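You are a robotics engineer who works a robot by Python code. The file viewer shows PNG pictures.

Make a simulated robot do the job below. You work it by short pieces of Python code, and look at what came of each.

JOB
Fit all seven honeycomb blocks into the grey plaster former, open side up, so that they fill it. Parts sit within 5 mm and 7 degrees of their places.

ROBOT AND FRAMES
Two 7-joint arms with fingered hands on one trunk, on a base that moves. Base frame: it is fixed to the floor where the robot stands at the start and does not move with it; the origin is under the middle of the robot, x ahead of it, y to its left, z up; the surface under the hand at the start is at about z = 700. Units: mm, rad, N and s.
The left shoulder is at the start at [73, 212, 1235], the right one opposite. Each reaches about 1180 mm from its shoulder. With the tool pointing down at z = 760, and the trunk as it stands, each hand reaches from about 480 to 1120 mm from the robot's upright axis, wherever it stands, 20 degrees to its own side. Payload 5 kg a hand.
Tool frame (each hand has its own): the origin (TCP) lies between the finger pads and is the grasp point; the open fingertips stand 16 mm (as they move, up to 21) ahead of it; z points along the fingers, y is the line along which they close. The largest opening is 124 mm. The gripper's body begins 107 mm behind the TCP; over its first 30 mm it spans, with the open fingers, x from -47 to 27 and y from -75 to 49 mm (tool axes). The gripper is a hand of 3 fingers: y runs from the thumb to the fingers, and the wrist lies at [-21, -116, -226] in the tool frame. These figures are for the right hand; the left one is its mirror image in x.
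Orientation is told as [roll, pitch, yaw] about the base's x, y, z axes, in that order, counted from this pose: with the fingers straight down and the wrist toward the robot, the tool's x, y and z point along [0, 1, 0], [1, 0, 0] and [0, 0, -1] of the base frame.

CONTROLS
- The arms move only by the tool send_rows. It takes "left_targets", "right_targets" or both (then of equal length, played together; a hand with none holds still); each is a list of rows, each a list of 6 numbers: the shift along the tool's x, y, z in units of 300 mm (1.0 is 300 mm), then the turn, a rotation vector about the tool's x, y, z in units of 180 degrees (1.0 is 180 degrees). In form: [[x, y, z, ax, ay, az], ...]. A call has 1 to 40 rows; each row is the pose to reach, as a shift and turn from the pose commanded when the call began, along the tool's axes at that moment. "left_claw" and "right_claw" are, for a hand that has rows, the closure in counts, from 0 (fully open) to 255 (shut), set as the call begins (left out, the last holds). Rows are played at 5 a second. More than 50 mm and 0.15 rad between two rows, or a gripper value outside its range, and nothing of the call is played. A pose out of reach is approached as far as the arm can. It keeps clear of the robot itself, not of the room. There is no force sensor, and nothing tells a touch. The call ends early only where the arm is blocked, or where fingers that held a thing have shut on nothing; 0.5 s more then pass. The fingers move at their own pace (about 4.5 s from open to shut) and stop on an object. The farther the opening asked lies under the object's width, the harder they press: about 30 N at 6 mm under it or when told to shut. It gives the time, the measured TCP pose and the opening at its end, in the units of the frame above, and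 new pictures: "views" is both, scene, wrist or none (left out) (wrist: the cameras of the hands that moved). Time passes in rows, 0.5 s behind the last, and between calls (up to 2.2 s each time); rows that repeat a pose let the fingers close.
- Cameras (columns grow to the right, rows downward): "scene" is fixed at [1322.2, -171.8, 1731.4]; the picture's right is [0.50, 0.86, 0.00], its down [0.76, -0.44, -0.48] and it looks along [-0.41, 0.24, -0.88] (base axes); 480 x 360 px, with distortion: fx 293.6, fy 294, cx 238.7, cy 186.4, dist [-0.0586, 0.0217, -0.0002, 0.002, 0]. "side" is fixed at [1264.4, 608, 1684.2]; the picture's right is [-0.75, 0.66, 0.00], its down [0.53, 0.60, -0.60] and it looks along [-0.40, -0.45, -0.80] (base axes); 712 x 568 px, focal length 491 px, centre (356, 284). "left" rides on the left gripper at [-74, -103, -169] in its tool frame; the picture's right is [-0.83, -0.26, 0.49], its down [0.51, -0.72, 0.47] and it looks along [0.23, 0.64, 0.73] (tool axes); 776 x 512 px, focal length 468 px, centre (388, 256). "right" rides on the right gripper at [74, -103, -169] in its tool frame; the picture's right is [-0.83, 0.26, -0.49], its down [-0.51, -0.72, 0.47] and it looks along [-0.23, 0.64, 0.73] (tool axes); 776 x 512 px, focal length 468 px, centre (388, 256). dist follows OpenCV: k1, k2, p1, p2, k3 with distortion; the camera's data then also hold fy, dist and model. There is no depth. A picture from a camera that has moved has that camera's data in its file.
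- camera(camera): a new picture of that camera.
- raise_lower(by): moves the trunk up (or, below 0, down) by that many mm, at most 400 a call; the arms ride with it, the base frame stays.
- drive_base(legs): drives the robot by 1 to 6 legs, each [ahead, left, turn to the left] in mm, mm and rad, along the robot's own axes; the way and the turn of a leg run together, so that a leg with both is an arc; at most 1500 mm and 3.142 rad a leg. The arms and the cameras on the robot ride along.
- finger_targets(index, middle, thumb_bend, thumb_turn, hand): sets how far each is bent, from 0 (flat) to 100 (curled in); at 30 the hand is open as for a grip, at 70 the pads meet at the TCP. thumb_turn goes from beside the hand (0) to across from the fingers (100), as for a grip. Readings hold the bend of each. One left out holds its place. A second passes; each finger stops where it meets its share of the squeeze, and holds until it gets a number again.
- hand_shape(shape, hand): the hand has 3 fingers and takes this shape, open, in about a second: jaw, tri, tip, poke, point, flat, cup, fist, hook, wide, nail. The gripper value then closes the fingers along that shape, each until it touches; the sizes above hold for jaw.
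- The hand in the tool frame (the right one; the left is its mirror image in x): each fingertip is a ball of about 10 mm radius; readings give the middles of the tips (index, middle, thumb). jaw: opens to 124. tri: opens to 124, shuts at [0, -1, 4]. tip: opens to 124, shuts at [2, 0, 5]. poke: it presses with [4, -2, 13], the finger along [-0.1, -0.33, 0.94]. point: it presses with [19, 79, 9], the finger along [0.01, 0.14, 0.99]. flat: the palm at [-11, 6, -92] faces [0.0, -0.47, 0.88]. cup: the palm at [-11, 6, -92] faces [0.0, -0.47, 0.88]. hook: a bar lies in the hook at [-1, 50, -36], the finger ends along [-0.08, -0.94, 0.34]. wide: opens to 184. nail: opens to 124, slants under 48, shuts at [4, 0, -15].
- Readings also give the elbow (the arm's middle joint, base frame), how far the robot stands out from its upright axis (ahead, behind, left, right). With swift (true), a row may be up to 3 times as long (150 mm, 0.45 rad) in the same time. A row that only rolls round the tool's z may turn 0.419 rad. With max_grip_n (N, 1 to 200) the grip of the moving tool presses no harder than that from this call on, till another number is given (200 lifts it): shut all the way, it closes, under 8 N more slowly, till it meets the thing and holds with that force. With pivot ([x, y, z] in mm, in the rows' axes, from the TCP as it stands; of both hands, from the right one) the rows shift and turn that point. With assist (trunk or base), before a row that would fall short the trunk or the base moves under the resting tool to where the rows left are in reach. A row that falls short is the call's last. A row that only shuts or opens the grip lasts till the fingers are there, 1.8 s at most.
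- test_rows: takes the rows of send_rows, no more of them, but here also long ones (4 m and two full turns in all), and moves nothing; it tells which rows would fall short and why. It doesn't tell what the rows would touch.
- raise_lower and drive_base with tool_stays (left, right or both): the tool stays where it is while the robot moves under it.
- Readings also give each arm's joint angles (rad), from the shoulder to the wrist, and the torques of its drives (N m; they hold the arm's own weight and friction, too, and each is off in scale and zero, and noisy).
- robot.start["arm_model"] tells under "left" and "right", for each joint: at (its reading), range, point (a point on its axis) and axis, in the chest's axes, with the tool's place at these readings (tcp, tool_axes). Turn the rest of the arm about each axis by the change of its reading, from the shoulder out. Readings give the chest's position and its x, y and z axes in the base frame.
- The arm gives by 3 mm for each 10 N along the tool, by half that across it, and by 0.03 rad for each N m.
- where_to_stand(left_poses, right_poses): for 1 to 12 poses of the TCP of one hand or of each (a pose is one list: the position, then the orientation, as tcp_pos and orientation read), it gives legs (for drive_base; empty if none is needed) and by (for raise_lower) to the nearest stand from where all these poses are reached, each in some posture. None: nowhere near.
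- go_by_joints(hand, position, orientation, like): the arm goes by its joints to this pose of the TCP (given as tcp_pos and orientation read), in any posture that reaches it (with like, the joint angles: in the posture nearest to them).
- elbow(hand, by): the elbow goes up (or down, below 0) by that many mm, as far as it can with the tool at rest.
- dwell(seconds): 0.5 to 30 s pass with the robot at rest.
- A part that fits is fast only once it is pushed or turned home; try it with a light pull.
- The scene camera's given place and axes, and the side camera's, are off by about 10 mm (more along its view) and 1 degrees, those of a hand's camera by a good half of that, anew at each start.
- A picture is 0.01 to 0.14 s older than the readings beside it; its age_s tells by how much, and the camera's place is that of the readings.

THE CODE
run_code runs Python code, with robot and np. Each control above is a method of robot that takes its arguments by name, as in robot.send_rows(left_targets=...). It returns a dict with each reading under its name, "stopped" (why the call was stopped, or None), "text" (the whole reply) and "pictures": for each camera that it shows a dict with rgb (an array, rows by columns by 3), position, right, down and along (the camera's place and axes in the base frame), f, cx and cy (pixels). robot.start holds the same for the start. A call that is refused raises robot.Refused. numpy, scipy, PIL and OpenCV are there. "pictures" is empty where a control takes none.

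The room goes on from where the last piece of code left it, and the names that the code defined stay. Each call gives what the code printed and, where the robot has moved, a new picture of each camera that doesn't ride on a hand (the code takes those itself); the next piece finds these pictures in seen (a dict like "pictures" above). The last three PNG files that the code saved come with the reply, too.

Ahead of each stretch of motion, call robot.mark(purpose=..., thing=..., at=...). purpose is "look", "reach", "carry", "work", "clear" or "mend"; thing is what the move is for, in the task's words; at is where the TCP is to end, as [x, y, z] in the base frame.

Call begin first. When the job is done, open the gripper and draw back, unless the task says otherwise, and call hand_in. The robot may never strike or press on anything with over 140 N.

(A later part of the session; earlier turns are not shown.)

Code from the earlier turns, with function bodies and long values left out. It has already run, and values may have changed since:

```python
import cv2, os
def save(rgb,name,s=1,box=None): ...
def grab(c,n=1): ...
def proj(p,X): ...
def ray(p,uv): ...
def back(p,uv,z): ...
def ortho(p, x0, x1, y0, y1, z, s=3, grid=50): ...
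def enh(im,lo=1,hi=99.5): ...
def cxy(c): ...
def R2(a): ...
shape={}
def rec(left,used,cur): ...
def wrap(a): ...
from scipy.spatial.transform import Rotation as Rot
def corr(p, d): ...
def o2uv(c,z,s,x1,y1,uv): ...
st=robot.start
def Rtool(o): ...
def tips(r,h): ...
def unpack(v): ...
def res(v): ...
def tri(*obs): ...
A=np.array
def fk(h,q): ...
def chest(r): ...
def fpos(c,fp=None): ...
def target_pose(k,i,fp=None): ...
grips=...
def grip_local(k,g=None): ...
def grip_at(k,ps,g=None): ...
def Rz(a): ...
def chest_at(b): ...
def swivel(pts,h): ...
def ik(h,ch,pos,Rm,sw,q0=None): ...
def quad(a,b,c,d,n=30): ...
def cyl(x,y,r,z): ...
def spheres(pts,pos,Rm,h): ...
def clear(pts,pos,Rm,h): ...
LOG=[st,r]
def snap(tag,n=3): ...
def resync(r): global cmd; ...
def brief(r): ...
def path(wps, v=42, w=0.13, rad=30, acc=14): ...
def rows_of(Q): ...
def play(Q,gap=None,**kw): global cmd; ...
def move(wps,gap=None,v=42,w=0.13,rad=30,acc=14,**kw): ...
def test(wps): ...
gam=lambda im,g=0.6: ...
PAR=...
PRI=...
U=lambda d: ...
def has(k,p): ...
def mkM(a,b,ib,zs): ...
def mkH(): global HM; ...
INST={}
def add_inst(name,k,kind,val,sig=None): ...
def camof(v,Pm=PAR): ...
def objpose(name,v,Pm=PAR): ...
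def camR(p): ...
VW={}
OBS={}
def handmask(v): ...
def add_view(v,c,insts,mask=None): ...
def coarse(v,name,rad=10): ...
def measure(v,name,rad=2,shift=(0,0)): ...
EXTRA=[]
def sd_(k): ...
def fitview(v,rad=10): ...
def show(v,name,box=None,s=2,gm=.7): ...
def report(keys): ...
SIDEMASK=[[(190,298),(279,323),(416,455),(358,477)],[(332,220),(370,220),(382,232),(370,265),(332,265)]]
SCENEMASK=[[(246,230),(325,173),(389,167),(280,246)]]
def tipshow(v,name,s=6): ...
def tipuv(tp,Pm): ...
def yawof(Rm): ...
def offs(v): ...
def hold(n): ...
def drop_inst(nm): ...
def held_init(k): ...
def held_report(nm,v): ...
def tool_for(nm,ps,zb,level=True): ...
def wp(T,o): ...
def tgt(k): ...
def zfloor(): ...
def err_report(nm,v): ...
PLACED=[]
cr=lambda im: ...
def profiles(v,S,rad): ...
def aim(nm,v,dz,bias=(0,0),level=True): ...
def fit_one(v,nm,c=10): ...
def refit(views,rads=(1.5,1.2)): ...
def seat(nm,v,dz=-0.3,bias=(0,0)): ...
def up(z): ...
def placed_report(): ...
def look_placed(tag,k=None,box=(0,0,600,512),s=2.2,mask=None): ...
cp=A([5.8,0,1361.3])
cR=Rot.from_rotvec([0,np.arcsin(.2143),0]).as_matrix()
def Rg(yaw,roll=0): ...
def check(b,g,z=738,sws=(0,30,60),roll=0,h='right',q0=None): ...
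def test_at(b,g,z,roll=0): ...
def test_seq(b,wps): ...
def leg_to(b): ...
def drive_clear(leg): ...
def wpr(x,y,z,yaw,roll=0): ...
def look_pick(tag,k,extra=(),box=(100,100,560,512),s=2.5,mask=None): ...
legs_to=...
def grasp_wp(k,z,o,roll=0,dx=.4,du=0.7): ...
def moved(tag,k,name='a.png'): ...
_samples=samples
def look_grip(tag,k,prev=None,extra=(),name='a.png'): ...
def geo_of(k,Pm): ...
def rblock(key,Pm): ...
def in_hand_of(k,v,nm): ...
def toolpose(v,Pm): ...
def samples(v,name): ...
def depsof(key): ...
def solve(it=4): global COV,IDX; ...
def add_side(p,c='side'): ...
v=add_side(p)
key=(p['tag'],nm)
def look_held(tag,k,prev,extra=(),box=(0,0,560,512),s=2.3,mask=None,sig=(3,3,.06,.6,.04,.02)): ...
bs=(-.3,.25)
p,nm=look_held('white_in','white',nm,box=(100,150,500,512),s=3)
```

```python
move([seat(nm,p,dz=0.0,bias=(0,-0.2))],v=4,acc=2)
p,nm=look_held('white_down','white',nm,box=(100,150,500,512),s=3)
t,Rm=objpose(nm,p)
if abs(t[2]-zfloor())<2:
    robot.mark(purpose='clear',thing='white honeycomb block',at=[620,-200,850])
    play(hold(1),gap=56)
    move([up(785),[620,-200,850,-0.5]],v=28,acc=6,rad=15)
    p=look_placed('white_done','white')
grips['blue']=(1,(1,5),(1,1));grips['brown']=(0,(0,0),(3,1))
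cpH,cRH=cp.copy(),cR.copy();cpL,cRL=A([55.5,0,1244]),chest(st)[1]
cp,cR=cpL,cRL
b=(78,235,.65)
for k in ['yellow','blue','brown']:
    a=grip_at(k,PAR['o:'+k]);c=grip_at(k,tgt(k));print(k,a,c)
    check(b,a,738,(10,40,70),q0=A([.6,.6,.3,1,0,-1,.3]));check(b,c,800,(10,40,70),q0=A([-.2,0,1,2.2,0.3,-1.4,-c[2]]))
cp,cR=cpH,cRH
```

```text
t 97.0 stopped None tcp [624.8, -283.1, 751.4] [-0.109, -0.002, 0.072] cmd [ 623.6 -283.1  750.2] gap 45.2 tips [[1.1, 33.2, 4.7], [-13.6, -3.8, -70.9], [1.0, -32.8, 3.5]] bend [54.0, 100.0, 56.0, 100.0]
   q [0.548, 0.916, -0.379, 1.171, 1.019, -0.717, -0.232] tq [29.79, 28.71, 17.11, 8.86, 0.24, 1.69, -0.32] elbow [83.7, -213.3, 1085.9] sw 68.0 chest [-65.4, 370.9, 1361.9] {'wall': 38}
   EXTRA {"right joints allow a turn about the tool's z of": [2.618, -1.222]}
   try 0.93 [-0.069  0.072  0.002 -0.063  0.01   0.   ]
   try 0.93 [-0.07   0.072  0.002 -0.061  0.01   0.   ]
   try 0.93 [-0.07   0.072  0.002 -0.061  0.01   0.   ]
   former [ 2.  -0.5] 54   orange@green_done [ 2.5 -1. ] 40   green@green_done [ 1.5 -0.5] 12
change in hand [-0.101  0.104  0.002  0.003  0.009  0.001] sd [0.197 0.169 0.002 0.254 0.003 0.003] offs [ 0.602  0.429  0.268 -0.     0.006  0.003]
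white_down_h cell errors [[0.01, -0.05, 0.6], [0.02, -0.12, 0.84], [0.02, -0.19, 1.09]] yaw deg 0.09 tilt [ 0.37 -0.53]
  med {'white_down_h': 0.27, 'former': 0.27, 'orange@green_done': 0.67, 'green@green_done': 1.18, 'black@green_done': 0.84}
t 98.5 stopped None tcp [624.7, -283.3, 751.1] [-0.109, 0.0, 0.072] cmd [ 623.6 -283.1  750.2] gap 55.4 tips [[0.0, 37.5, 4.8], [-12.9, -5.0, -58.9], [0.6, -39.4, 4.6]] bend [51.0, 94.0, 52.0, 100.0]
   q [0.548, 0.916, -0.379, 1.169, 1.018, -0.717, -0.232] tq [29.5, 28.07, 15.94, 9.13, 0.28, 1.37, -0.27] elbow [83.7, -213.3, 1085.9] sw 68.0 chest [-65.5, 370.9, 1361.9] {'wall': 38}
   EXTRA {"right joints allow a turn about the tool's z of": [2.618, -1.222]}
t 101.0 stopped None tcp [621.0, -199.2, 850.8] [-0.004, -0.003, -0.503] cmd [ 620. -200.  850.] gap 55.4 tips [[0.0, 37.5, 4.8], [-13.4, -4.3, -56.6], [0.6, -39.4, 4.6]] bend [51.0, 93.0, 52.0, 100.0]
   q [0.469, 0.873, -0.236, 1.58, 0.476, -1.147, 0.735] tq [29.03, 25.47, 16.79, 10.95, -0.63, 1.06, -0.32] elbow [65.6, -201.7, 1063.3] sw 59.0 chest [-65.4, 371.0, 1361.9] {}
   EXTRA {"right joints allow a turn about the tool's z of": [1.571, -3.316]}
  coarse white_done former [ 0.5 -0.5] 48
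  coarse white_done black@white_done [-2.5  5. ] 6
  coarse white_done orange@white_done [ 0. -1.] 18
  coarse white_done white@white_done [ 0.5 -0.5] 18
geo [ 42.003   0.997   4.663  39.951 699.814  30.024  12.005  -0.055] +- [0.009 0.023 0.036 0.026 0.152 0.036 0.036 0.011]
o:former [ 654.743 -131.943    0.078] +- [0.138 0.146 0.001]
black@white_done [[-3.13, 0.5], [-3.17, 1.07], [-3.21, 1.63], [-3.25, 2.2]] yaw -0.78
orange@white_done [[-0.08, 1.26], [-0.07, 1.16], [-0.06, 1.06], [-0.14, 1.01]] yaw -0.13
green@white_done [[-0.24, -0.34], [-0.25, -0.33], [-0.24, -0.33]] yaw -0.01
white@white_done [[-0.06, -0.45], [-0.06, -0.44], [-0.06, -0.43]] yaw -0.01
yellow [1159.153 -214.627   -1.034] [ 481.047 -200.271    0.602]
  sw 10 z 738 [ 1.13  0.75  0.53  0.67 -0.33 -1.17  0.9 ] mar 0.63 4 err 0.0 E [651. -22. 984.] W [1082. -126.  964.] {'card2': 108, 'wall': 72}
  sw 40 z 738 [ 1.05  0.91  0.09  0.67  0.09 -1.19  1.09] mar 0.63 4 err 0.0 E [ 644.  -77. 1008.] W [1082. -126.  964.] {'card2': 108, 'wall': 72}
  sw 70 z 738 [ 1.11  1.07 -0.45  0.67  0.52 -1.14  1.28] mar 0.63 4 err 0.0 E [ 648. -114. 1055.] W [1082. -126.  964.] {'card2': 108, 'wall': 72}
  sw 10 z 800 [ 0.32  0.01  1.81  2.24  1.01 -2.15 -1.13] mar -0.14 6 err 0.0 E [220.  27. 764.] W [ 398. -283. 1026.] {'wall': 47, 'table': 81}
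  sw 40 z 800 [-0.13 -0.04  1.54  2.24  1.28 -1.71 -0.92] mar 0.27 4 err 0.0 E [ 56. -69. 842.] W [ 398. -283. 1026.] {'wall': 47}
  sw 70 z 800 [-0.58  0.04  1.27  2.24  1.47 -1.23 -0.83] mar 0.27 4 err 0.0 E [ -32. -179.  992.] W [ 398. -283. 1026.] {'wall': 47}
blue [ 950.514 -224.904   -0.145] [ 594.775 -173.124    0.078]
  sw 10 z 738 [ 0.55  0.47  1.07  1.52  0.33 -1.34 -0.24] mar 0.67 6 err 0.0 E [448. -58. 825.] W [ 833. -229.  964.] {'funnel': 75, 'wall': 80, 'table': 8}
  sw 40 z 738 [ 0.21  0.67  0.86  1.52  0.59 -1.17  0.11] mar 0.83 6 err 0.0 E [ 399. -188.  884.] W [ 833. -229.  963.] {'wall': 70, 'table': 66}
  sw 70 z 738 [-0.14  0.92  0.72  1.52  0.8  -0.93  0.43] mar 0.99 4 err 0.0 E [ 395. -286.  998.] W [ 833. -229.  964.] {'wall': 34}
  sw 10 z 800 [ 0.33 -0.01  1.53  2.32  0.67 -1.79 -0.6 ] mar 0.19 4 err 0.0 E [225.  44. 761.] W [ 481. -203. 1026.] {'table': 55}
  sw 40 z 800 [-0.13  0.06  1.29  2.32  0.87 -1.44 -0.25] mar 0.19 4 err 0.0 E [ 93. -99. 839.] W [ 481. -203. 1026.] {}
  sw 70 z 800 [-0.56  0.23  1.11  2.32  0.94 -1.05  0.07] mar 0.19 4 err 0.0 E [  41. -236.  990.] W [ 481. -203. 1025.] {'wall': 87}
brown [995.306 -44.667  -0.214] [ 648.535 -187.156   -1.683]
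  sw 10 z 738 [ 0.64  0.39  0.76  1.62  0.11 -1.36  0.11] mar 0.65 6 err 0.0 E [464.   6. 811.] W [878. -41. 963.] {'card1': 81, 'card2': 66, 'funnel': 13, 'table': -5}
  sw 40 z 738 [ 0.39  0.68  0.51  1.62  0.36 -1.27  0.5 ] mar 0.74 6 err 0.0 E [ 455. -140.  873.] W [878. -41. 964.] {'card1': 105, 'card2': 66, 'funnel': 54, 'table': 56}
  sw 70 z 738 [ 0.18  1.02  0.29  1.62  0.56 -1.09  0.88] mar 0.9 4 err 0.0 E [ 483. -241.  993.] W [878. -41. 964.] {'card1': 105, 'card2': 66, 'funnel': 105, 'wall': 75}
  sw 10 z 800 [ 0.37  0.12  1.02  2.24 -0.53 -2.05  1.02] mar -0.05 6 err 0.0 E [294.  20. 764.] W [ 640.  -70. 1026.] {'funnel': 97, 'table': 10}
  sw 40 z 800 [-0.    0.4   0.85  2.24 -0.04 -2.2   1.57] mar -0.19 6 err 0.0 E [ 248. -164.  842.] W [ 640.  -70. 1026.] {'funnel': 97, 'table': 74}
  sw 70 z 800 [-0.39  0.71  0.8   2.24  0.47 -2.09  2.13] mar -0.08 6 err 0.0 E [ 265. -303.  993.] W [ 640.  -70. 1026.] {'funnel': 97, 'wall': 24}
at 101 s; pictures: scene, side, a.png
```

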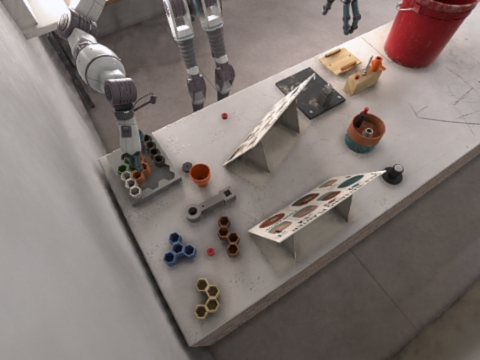

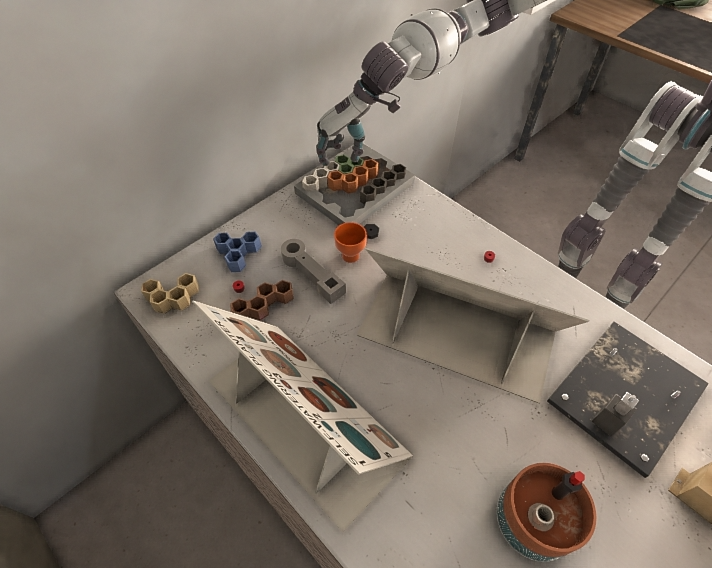

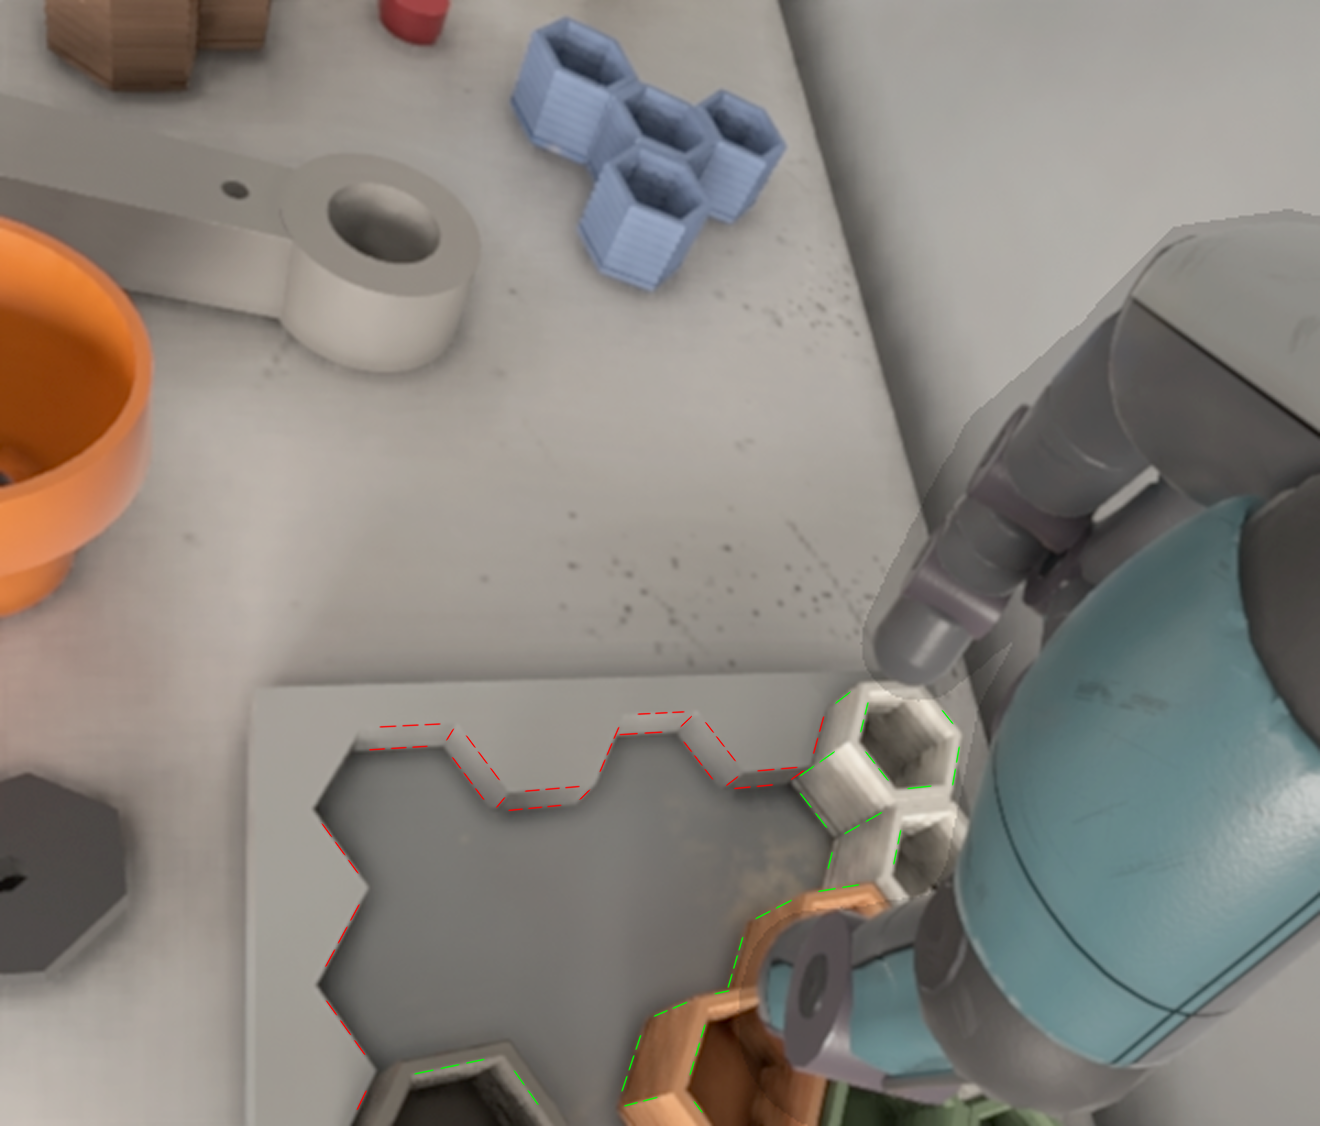

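```python
drop_inst('black@white_done');PLACED[0]='black@green_done'
p['insts'].append('blue');measure(p,'blue',2.5,coarse(p,'blue',6));solve(3);refit([p]);report(['o:blue'])
def sim(q,seq):
    q=A(q,float);out=[]
    for ch,pos,Rm in seq:
        for it in range(4):
            t,R_,pts,ax=fk('right',q)
            e=np.r_[(ch[1].T@(pos-ch[0])-t)/1000,Rot.from_matrix(ch[1].T@Rm@R_.T).as_rotvec()]
            J=np.r_[np.cross(ax,t-pts).T/1000,ax.T];q=q+J.T@np.linalg.solve(J@J.T+1e-5*np.eye(6),e)
        pts=ch[0]+fk('right',q)[2]@ch[1].T;out.append((q.copy(),pts,pos,Rm))
    return out
def seg(b0,b1,w0,w1,n=15):
    return [(chest_at(A(b0)+(A(b1)-b0)*s),(A(w0)+(A(w1)-w0)*s)[:3],Rg((A(w0)+(A(w1)-w0)*s)[3])) for s in np.linspace(0,1,n)]
for r0,r1 in zip(LOG[2:-1],LOG[3:]):
    if np.linalg.norm(A(r0['right_tcp_pos'])-r1['right_tcp_pos'])>90 and np.abs(A(r0['robot x, y, heading'])-r1['robot x, y, heading']).max()<10:
        b=r1['robot x, y, heading'];o_=sim(r0['right_joint angles'],seg(b,b,r0['right_tcp_pos']+r0['right_orientation'][2:],r1['right_tcp_pos']+r1['right_orientation'][2:]))
        print(r1['t'],[int(np.degrees(swivel(x,'right'))) for x in (o_[0][1],o_[-1][1],chest(r1)[0]+fk('right',r1['right_joint angles'])[2]@chest(r1)[1].T)],end=' | ')
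print()
def run(q,legs):
    for nm_,s in legs:
        o_=sim(q,s);q=o_[-1][0];c={}
        for x in o_:
            for k,v in clear(x[1],x[2],x[3],'right').items(): c[k]=min(v,c.get(k,999))
        print(nm_,q.round(2),'sw',int(np.degrees(swivel(o_[-1][1],'right'))),'min elbow y',int(min(x[1][3][1] for x in o_)),c)
    return q
b0=LOG[-1]['robot x, y, heading']
for b1 in [(78,270,.65),(60,320,.4)]:
    G=lambda k,z,pl=False:[*grip_at(k,tgt(k) if pl else PAR['o:'+k])[:2],z,grip_at(k,tgt(k) if pl else PAR['o:'+k])[2]]
    ws=[[620,-200,850,-.5],[790,-205,835,-.15]]
    L=[('ext',seg(b0,b0,*ws)),('drive',seg(b0,b1,ws[1],ws[1]))];cur=ws[1]
    for nm_,w in [('blue',G('blue',738)),('bluepl',G('blue',800,1)),('brown',G('brown',800)),('brownpl',G('brown',800,1))]:
        L.append((nm_,seg(b1,b1,cur,w)));cur=w
    run(LOG[-1]['right_joint angles'],L)
```

```text
o:blue [ 950.32  -224.96     2.997] +- [0.229 0.282 0.001]
8.7 [15, 4, 12] | 16.0 [19, 19, 18] | 25.2 [18, 42, 43] | 38.6 [43, 54, 49] | 40.0 [49, 48, 48] | 45.4 [44, 49, 48] | 49.4 [48, 41, 46] | 57.2 [46, 32, 34] | 62.0 [34, 41, 41] | 65.4 [41, 51, 51] | 72.4 [50, 64, 63] | 84.4 [65, 52, 52] | 92.6 [52, 71, 69] | 101.0 [67, 60, 58] | 
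ext [ 0.95  0.67 -0.42  0.91  0.75 -0.91  0.03] sw 47 min elbow y -204 {'wall': 108}
drive [-0.78  0.83  0.79  1.81  0.71 -0.81  0.7 ] sw 85 min elbow y -324 {'wall': 3}
blue [-0.25  1.08  0.23  1.19  0.9  -0.57  0.55] sw 89 min elbow y -324 {'wall': 3}
bluepl [-1.08  0.58  0.75  2.09  0.62 -0.55  0.58] sw 101 min elbow y -333 {'wall': -1, 'funnel': 106}
brown [ 0.08  1.03  0.08  1.41  0.56 -0.95  0.87] sw 72 min elbow y -329 {'wall': 5, 'funnel': 44, 'card1': 96, 'card2': 75}
brownpl [-0.4   0.54  0.63  1.99  0.15 -1.94  1.94] sw 57 min elbow y -243 {'card1': 91, 'card2': 75, 'wall': 79, 'funnel': 37}
ext [ 0.95  0.67 -0.42  0.91  0.75 -0.91  0.03] sw 47 min elbow y -204 {'wall': 108}
drive [-0.42  1.13  0.39  1.64  0.8  -0.76  0.66] sw 86 min elbow y -302 {'wall': 25}
blue [ 0.47  0.98 -0.22  0.92  0.94 -0.66  0.18] sw 70 min elbow y -302 {'wall': 25}
bluepl [-0.94  0.92  0.64  1.97  0.73 -0.55  0.54] sw 99 min elbow y -321 {'wall': 11, 'funnel': 106}
brown [ 0.62  0.88 -0.31  1.18  0.56 -0.94  0.63] sw 60 min elbow y -320 {'wall': 15, 'funnel': 44, 'card1': 96, 'card2': 75}
brownpl [-0.15  0.79  0.28  1.84  0.24 -1.89  1.98] sw 61 min elbow y -221 {'card1': 91, 'card2': 75, 'funnel': 37, 'wall': 105}
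at 101 s; pictures: none, as the robot has not moved
```

```python
def chest_h(b,s):  # s=0 high, 1 = 110 lower
    a=np.arcsin(.2143)+s*(np.arcsin(.4618)-np.arcsin(.2143)) if s<=1 else np.arcsin(.4618)
    return A([b[0],b[1],0])+Rz(b[2])@(cpH+(cpL-cpH)*s),Rz(b[2])@Rot.from_rotvec([0,a,0]).as_matrix()
for sw0 in (8,20):
  q1,pts1,_,_=ik('right',chest_at(b0),A(ws[0][:3]),Rg(ws[0][3]),np.radians(sw0),A(LOG[-1]['right_joint angles']));print('sw0',sw0,pts1[3])
  for b1 in [(78,265,.65)]:
    L=[('ext',seg(b0,b0,*ws)),('drive',seg(b0,b1,ws[1],ws[1]))];cur=ws[1]
    for nm_,w in [('blue',G('blue',738)),('bluepl',G('blue',800,1)),('brown',G('brown',850)),('brownpl',G('brown',830,1)),('ext',[1050,-210,900,-1.03])]:
        L.append((nm_,seg(b1,b1,cur,w)));cur=w
    L.append(('lower',[(chest_h(b1,s),A(cur[:3]),Rg(cur[3])) for s in np.linspace(0,1.25,10)]))
    for nm_,w in [('yellow',G('yellow',738)),('yellowpl',G('yellow',800,1))]:
        L.append((nm_,[(chest_h(b1,1.25),x[1],x[2]) for x in seg(b1,b1,cur,w)]));cur=w
    run(q1,L)
```

```text
sw0 8 [126.043  10.136 933.186]
ext [ 0.92  0.38  0.24  0.91  0.3  -1.07 -0.3 ] sw 7 min elbow y -26 {'wall': 108}
drive [-0.03  0.33  1.07  1.81  0.47 -1.31 -0.09] sw 24 min elbow y -91 {'wall': 108}
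blue [ 0.23  0.54  0.9   1.2   0.42 -1.02 -0.19] sw 20 min elbow y -91 {'wall': 80}
bluepl [-0.35  0.04  1.13  2.09  0.75 -1.21 -0.35] sw 39 min elbow y -92 {'wall': 80, 'funnel': 106}
brown [ 0.42  0.45  0.71  1.49  0.12 -1.3   0.14] sw 12 min elbow y -74 {'funnel': 63, 'table': 105, 'card1': 105, 'card2': 87}
brownpl [ 0.27 -0.    1.1   2.04 -0.66 -1.76  1.  ] sw -3 min elbow y -2 {'card1': 101, 'card2': 87, 'table': 84, 'funnel': 69}
ext [ 0.69  0.59  0.79  1.13 -0.4  -1.38  0.71] sw 1 min elbow y 3 {'table': 81, 'funnel': 102, 'wall': 82}
lower [ 0.91  0.7   0.8   1.39 -0.3  -1.67  0.59] sw 5 min elbow y -10 {'wall': 82, 'funnel': 72, 'table': 82}
yellow [ 1.12  0.76  0.65  0.72 -0.37 -1.2   0.8 ] sw 4 min elbow y -10 {'funnel': 72, 'wall': 72, 'table': 82, 'card2': 101}
yellowpl [-0.2   0.02  1.61  2.2   1.37 -1.72 -0.91] sw 42 min elbow y -80 {'card2': 101, 'funnel': 28, 'wall': 47, 'table': -30}
sw0 20 [100.649 -45.861 947.143]
ext [ 0.91  0.45  0.08  0.91  0.42 -1.04 -0.21] sw 17 min elbow y -57 {'wall': 108}
drive [-0.19  0.43  0.98  1.81  0.55 -1.22  0.08] sw 37 min elbow y -156 {'wall': 103}
blue [ 0.12  0.62  0.77  1.2   0.53 -0.95 -0.04] sw 33 min elbow y -156 {'wall': 80}
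bluepl [-0.52  0.14  1.01  2.09  0.79 -1.06 -0.18] sw 53 min elbow y -157 {'wall': 80, 'funnel': 106}
brown [ 0.32  0.57  0.58  1.49  0.23 -1.27  0.3 ] sw 25 min elbow y -147 {'funnel': 63, 'card1': 105, 'card2': 87}
brownpl [ 0.11  0.09  0.97  2.04 -0.52 -1.87  1.17] sw 9 min elbow y -64 {'card1': 101, 'card2': 87, 'funnel': 69, 'table': 102}
ext [ 0.6   0.68  0.66  1.13 -0.24 -1.42  0.83] sw 13 min elbow y -42 {'table': 95, 'funnel': 102, 'wall': 82}
lower [ 0.79  0.8   0.72  1.39 -0.12 -1.7   0.73] sw 18 min elbow y -63 {'wall': 82, 'table': 94, 'funnel': 97}
yellow [ 1.06  0.82  0.5   0.72 -0.2  -1.22  0.88] sw 16 min elbow y -63 {'funnel': 86, 'wall': 72, 'table': 94, 'card2': 101}
yellowpl [-0.41  0.02  1.48  2.2   1.47 -1.49 -0.88] sw 56 min elbow y -142 {'card2': 101, 'funnel': 53, 'wall': 47, 'table': 6}
at 101 s; pictures: none, as the robot has not moved
```

```python
g=grip_at('blue',PAR['o:blue'])
robot.mark(purpose='reach',thing='blue honeycomb block',at=[float(g[0]),float(g[1]),737])
r=robot.elbow(hand='right',by=-112);LOG.append(r);brief(r)
W=[[790,-205,835,-.15]]
if test(W):
    move(W,gap=54)
    r=robot.drive_base(legs=legs_to([(72,265,.65)]),tool_stays='right');LOG.append(r);brief(r);print(r['robot x, y, heading'],r['left_tcp_pos']);resync(r)
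```

```text
t 102.7 stopped None tcp [620.6, -199.5, 850.6] [-0.004, -0.001, -0.502] cmd [ 620. -200.  850.] gap 55.4 tips [[0.0, 37.5, 4.8], [-13.4, -4.3, -56.6], [0.6, -39.4, 4.6]] bend [51.0, 93.0, 52.0, 100.0]
   q [0.461, 0.478, 0.201, 1.58, 0.227, -1.297, 0.307] tq [30.23, 19.04, 9.73, 15.72, -0.19, 1.33, -0.32] elbow [91.0, -69.6, 958.2] sw 25.0 chest [-65.7, 370.6, 1361.9] {}
every row is in reach
t 104.5 stopped None tcp [788.5, -204.3, 836.9] [-0.003, 0.003, -0.148] cmd [ 790. -205.  835.] gap 54.1 tips [[0.0, 37.5, 4.8], [-13.4, -4.3, -56.6], [-0.4, -38.3, 4.4]] bend [52.0, 93.0, 52.0, 100.0]
   q [0.913, 0.485, 0.005, 0.904, 0.466, -1.025, -0.178] tq [42.87, 15.18, 7.92, 15.53, 0.31, 1.38, -0.31] elbow [250.5, -63.4, 1058.3] sw 22.0 chest [-65.4, 371.0, 1361.9] {}
   EXTRA {"right joints allow a turn about the tool's z of": [1.571, -0.698]}
t 110.2 stopped None tcp [789.1, -203.4, 835.6] [-0.002, 0.001, -0.148] cmd [ 790. -205.  835.] gap 54.1 tips [[0.0, 37.5, 4.8], [-13.4, -4.3, -56.6], [-0.4, -38.3, 4.4]] bend [52.0, 93.0, 52.0, 100.0]
   q [-0.241, 0.476, 0.939, 1.799, 0.578, -1.185, 0.141] tq [0.22, 24.88, 13.42, 13.05, 0.18, 1.38, -0.34] elbow [236.1, -180.2, 976.8] sw 43.0 chest [73.8, 269.8, 1361.7] {'wall': 96}
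[68.0, 266.5, 0.65] [366.9, 897.7, 1063.3]
at 110 s; pictures: scene, side
```

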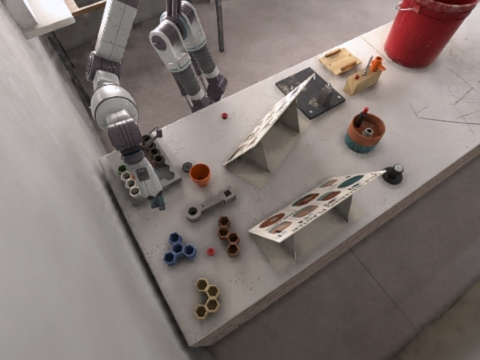

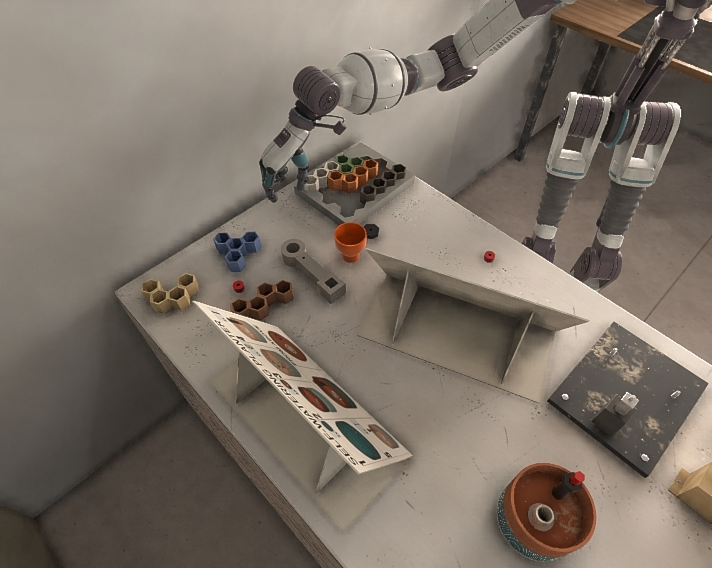

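```python
cmd=[A([790,-205,835.]),Rg(-.15)]
p=snap('far835',5);add_view(p,'right',['blue','brown','yellow']);fitview(p,6);solve(3);refit([p]);report(['o:blue','o:brown','o:yellow']);o=offs(p);print(o)
W=[grasp_wp('blue',800,o,du=-3.8),grasp_wp('blue',766,o,du=-3.8)]
if test(W):
    move(W,gap=50.5,rad=30,acc=10)
    p=look_pick('blue766','blue')
```

```text
coarse far835 blue [-1.   0.5] 48
  coarse far835 brown [-1.   1.5] 63
  coarse far835 yellow [-1.   0.5] 45
o:blue [ 950.295 -224.948    2.996] +- [0.219 0.269 0.001]
o:brown [1049.32   -56.514    2.595] +- [0.225 0.332 0.001]
o:yellow [1177.606 -245.914    1.585] +- [0.281 0.412 0.002]
[-0.35   1.875  0.637  0.    -0.001  0.   ]
every row is in reach
t 112.2 stopped None tcp [947.1, -223.4, 767.8] [-0.002, 0.003, -0.148] cmd [ 946.8 -226.7  765.4] gap 50.9 tips [[-0.6, 34.5, 5.5], [-13.0, -3.3, -56.5], [-0.4, -36.3, 4.0]] bend [53.0, 93.0, 54.0, 100.0]
   q [0.066, 0.686, 0.73, 1.248, 0.576, -0.974, 0.042] tq [10.51, 33.61, 12.34, 14.27, 0.09, 1.5, -0.28] elbow [393.1, -158.0, 1000.2] sw 40.0 chest [73.3, 270.3, 1361.7] {'wall': 81}
   EXTRA {"right joints allow a turn about the tool's z of": [2.269, -1.396]}
  coarse blue766 blue [ 0.5 -0.5] 65
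o:blue [ 950.252 -224.91     2.997] +- [0.209 0.247 0.001]
offs [-0.207  3.036  1.87  -0.     0.002 -0.003]
at 112 s; pictures: scene, side, a.png
```

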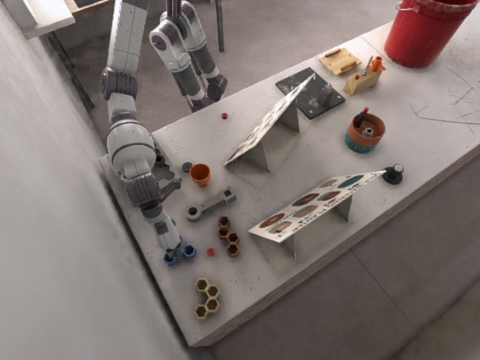

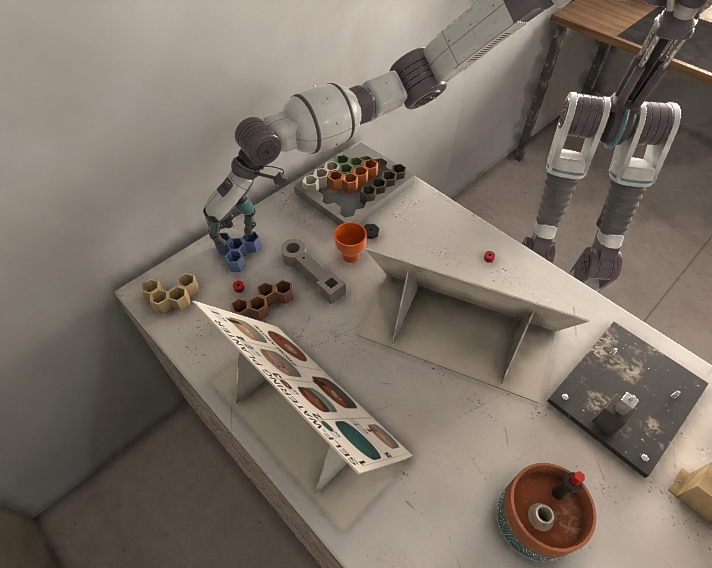

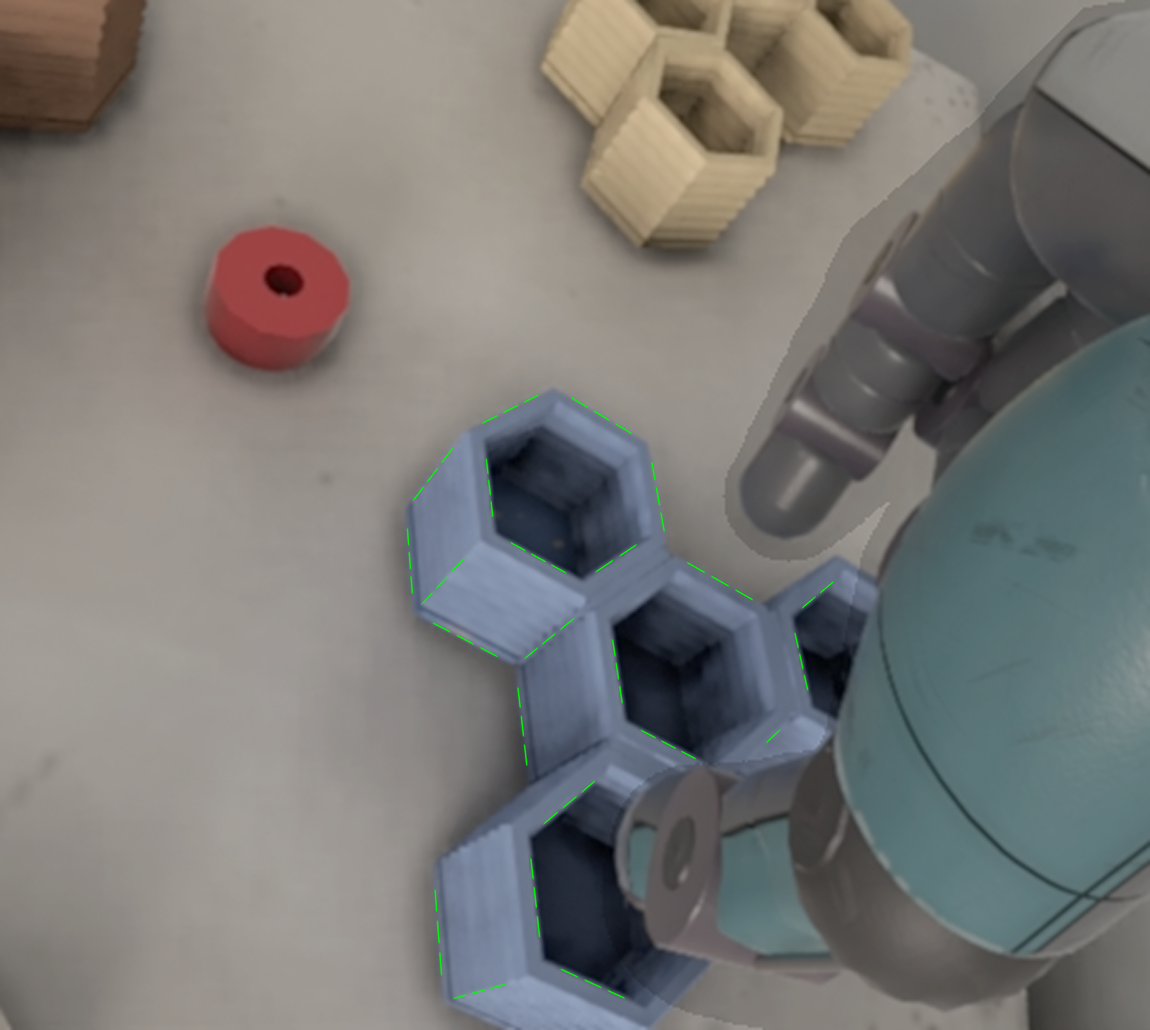

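```python
def look_grip(tag,k,prev=None,extra=(),name='a.png'):
    p=snap(tag,6);nm=tag+'_h';add_inst(nm,k,'held',held_init(k));add_view(p,'right',[nm]+list(extra))
    x=in_hand_of(k,p,nm) if prev is None else PAR['o:'+prev]
    add_inst(nm,k,'held',x,[4,4,.08,1,.03,.02]);fit_one(p,nm,14);held_report(nm,p);show(p,name,(100,100,560,512),2.5);return p,nm
o=offs(p)
move([grasp_wp('blue',751,o,0,.5,-4.6),grasp_wp('blue',737,o,0,.5,-3.7)],v=10,acc=4,rad=4)
d=moved('blue737','blue')
if np.abs(d[:2]).max()<2.5 and abs(LOG[-1]['right_joint torques'][3]-LOG[-2]['right_joint torques'][3])<1.3:
    play(hold(2),gap=0,max_grip_n=20)
    p,nm=look_grip('blue_grip','blue',name='b.png')
```

```text
t 113.6 stopped None tcp [945.1, -226.5, 736.4] [-0.003, -0.002, -0.139] cmd [ 946.7 -227.9  735.1] gap 50.9 tips [[-0.6, 34.5, 5.5], [-13.0, -3.3, -56.5], [-0.4, -36.3, 4.0]] bend [53.0, 93.0, 54.0, 100.0]
   q [0.084, 0.677, 0.709, 1.178, 0.586, -0.911, 0.003] tq [11.9, 34.68, 11.65, 13.98, 0.09, 1.45, -0.31] elbow [394.5, -152.1, 997.8] sw 40.0 chest [73.4, 270.3, 1361.7] {'wall': 78}
   EXTRA {"right joints allow a turn about the tool's z of": [2.094, -1.222]}
   try 0.79 [-0.635 -0.494  0.002]
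   try 0.79 [-0.635 -0.494  0.002]
   try 0.79 [-0.634 -0.494  0.002]
moved [-0.635 -0.494  0.002]
t 115.1 stopped None tcp [945.1, -226.8, 736.5] [-0.003, -0.002, -0.141] cmd [ 946.7 -227.9  735.1] gap 41.5 tips [[2.4, 29.6, 5.1], [-12.9, -4.3, -66.7], [0.1, -29.8, 3.6]] bend [56.0, 98.0, 57.0, 100.0]
   q [0.082, 0.675, 0.709, 1.18, 0.586, -0.911, 0.003] tq [11.55, 34.11, 11.79, 14.2, 0.28, 1.42, -0.28] elbow [394.4, -149.6, 999.7] sw 40.0 chest [73.4, 270.3, 1361.7] {'wall': 78}
   EXTRA {"right joints allow a turn about the tool's z of": [2.094, -1.222]}
   try 0.89 [-1.177 -0.173  0.016  0.369 -0.    -0.004]
   try 0.89 [-1.179 -0.173  0.016  0.372 -0.    -0.004]
   try 0.89 [-1.179 -0.173  0.016  0.373 -0.    -0.004]
blue_grip_h delta [ 3.355  1.959  0.012 -0.151  0.002 -0.004] tilt deg [-0.22  0.05]
  bottoms [[949.2, -224.9, 700.2], [907.5, -219.6, 700.0], [974.7, -191.6, 700.3], [965.4, -263.7, 700.3]]
at 115 s; pictures: scene, side, a.png, b.png
```

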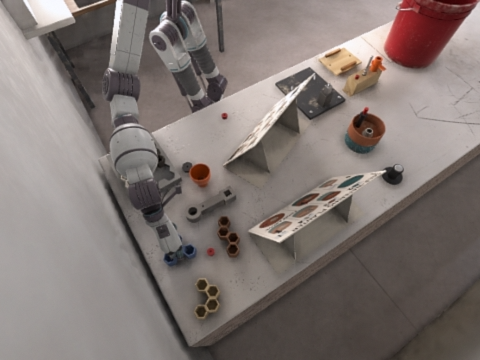

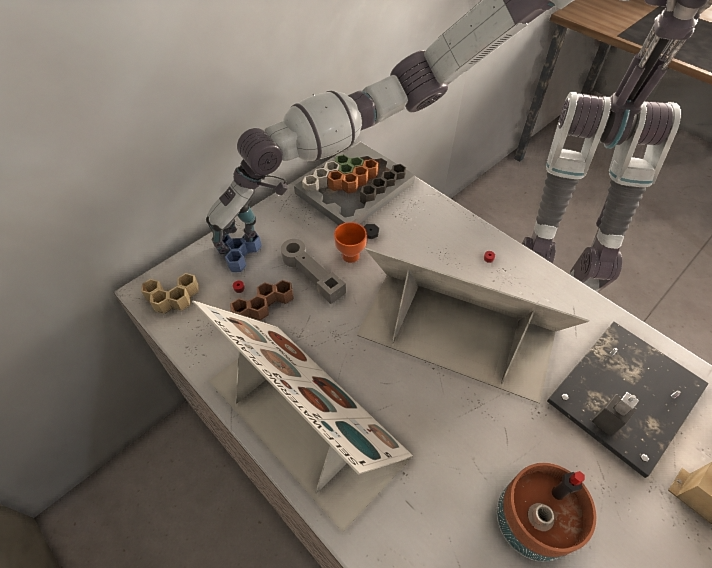

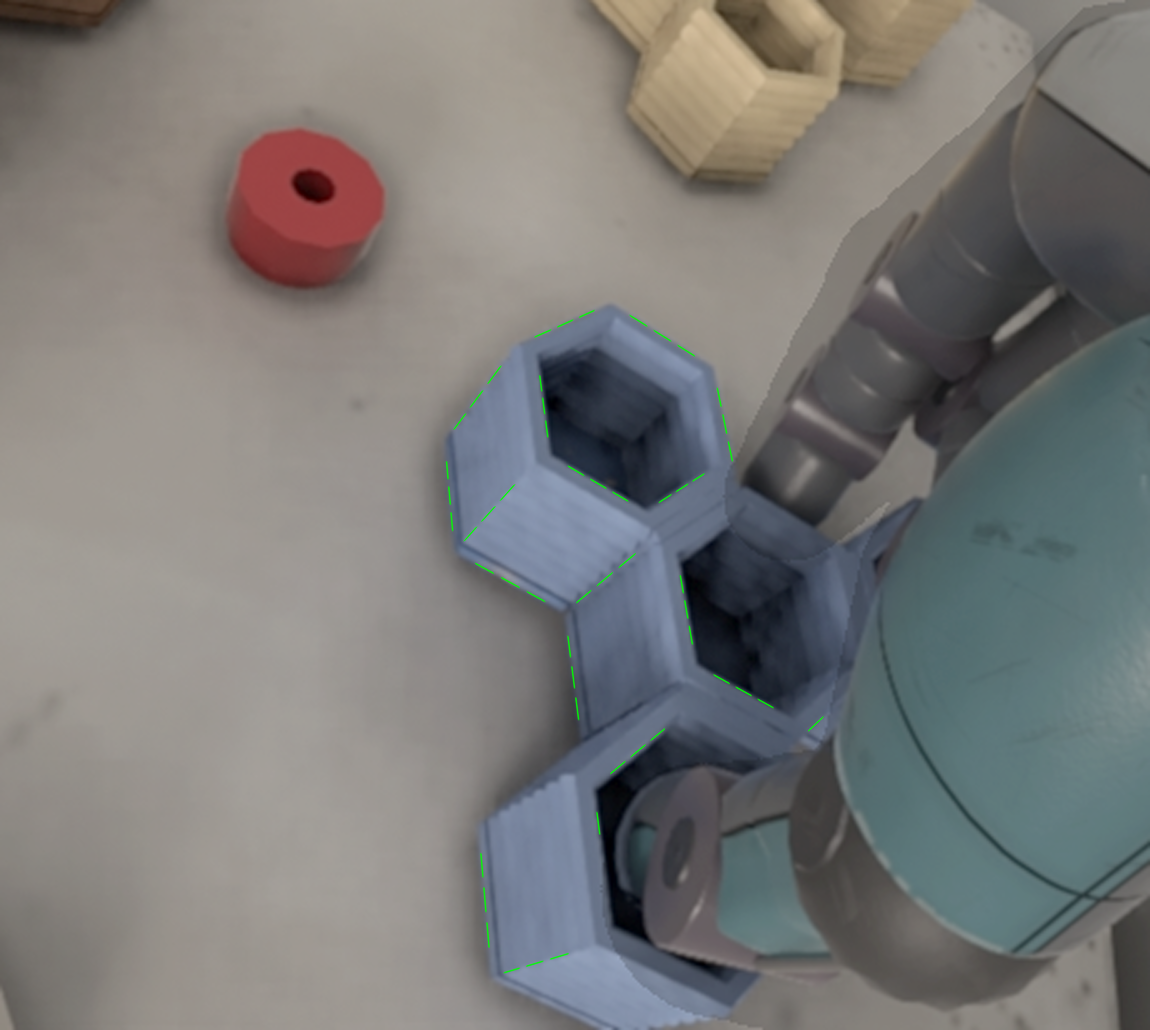

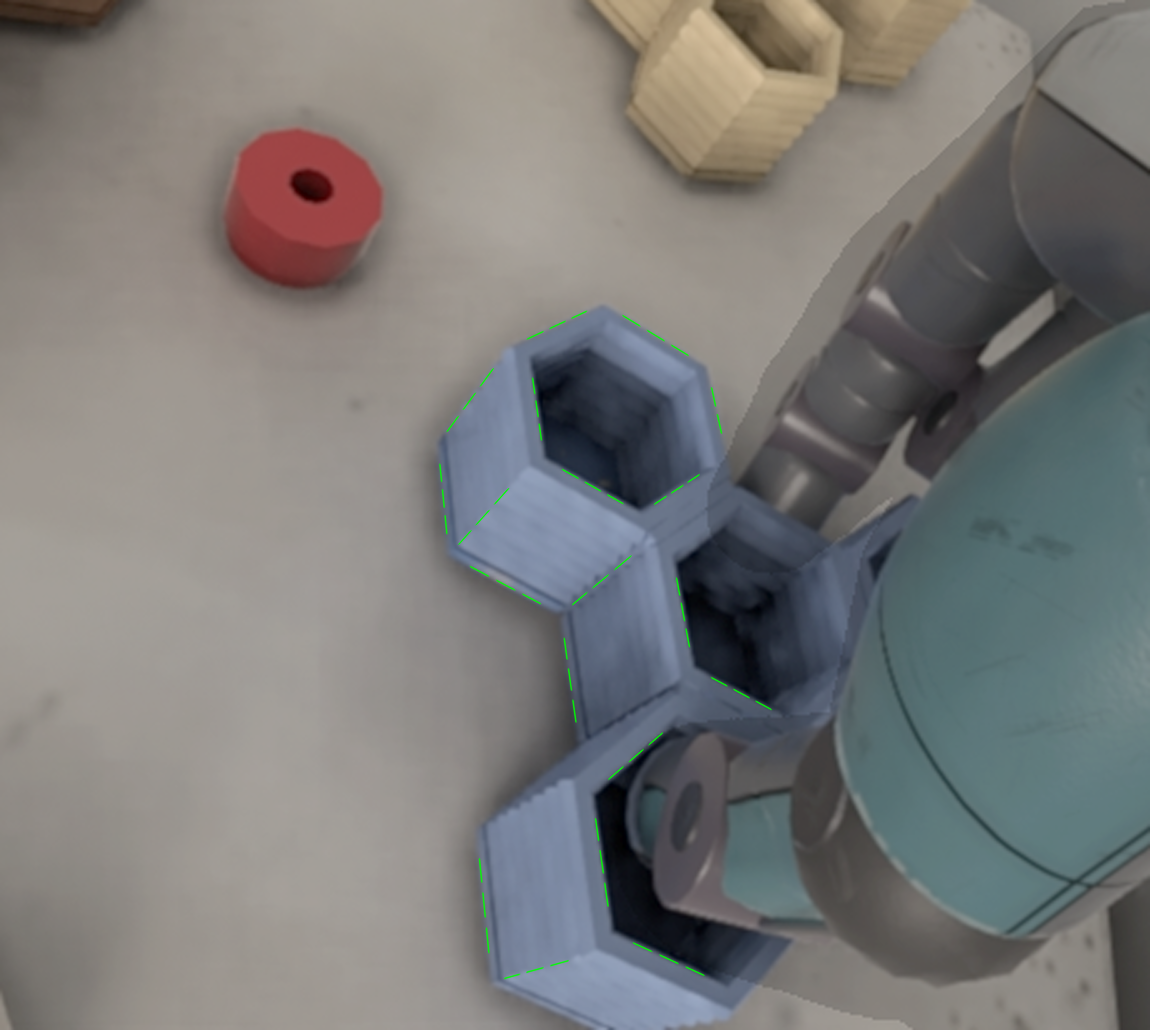

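```python
def predict(W):
    r=LOG[-1];ch=chest(r);Q=path(W);o_=sim(r['right_joint angles'],[(ch,q[:3],Rtool([q[4],q[5],q[3]])) for q in Q]);c={}
    for x in o_:
        for k,v in clear(x[1],x[2],x[3],'right').items(): c[k]=min(v,c.get(k,999))
    print('predict',o_[-1][0].round(2),'sw',int(np.degrees(swivel(o_[-1][1],'right'))),c);return min(c.values(),default=200)
o=A([-.5,1.5,1.2,0,0,0])
w1=wp(tool_for(nm,tgt('blue'),zfloor()+47),o);w0=list(w1);w0[2]=815
robot.mark(purpose='carry',thing='blue honeycomb block',at=[float(w1[0]),float(w1[1]),749])
W=[up(815),w0,w1]
if test(W) and predict(W)>30:
    move(W,v=38,acc=7,rad=30,w=.11)
    p,nm=look_held('blue_hover','blue',nm);placed_report()
```

```text
every row is in reach
predict [-0.55  0.17  0.98  2.07  0.78 -1.02 -0.13] sw 56 {'wall': 75}
t 119.0 stopped None tcp [591.6, -174.5, 794.2] [-0.005, 0.006, 0.065] cmd [ 592.  -176.7  794.3] gap 41.5 tips [[1.3, 30.0, 4.6], [-12.5, -2.1, -71.3], [3.5, -30.3, 3.3]] bend [56.0, 100.0, 57.0, 100.0]
   q [-0.651, 0.234, 0.922, 2.079, 0.78, -0.937, -0.019] tq [-14.02, 11.06, 15.46, 13.2, 0.36, 1.51, -0.36] elbow [35.4, -202.0, 1044.7] sw 65.0 chest [73.7, 270.3, 1361.4] {'wall': 101}
   EXTRA {"right joints allow a turn about the tool's z of": [1.047, -3.665]}
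   try 0.34 [-0.368  0.931 -0.016  0.489 -0.022  0.006]
   try 0.35 [ 0.079  0.989 -0.021 -0.418 -0.024 -0.002]
   try 0.35 [ 0.066  0.985 -0.02  -0.392 -0.024 -0.002]
   former [-0.5 -0.5] 10   black@green_done [-0.5 -1.5] 24
change in hand [ 0.299  0.998 -0.024 -0.821 -0.027 -0.01 ] sd [0.182 0.141 0.002 0.27  0.003 0.003] offs [-0.7    1.926  1.204 -0.003  0.001 -0.001]
blue_hover_h cell errors [[0.38, 0.32, 46.21], [0.32, 1.34, 45.82], [1.31, -0.14, 45.32], [-0.48, -0.23, 47.51]] yaw deg -1.39 tilt [-0.64  1.69]
  med {'blue_hover_h': 1.21, 'former': 0.36, 'black@green_done': 0.5}
black@green_done [[-0.43, -0.94], [-0.48, -0.32], [-0.52, 0.3], [-0.56, 0.92]] yaw -0.85
orange@white_done [[-0.1, 1.11], [-0.1, 1.04], [-0.09, 0.97], [-0.15, 0.94]] yaw -0.09
green@white_done [[-0.18, -0.46], [-0.18, -0.46], [-0.18, -0.46]] yaw -0.0
white@white_done [[-0.01, -0.54], [-0.0, -0.56], [-0.0, -0.57]] yaw 0.02
at 119 s; pictures: scene, side, a.png
```

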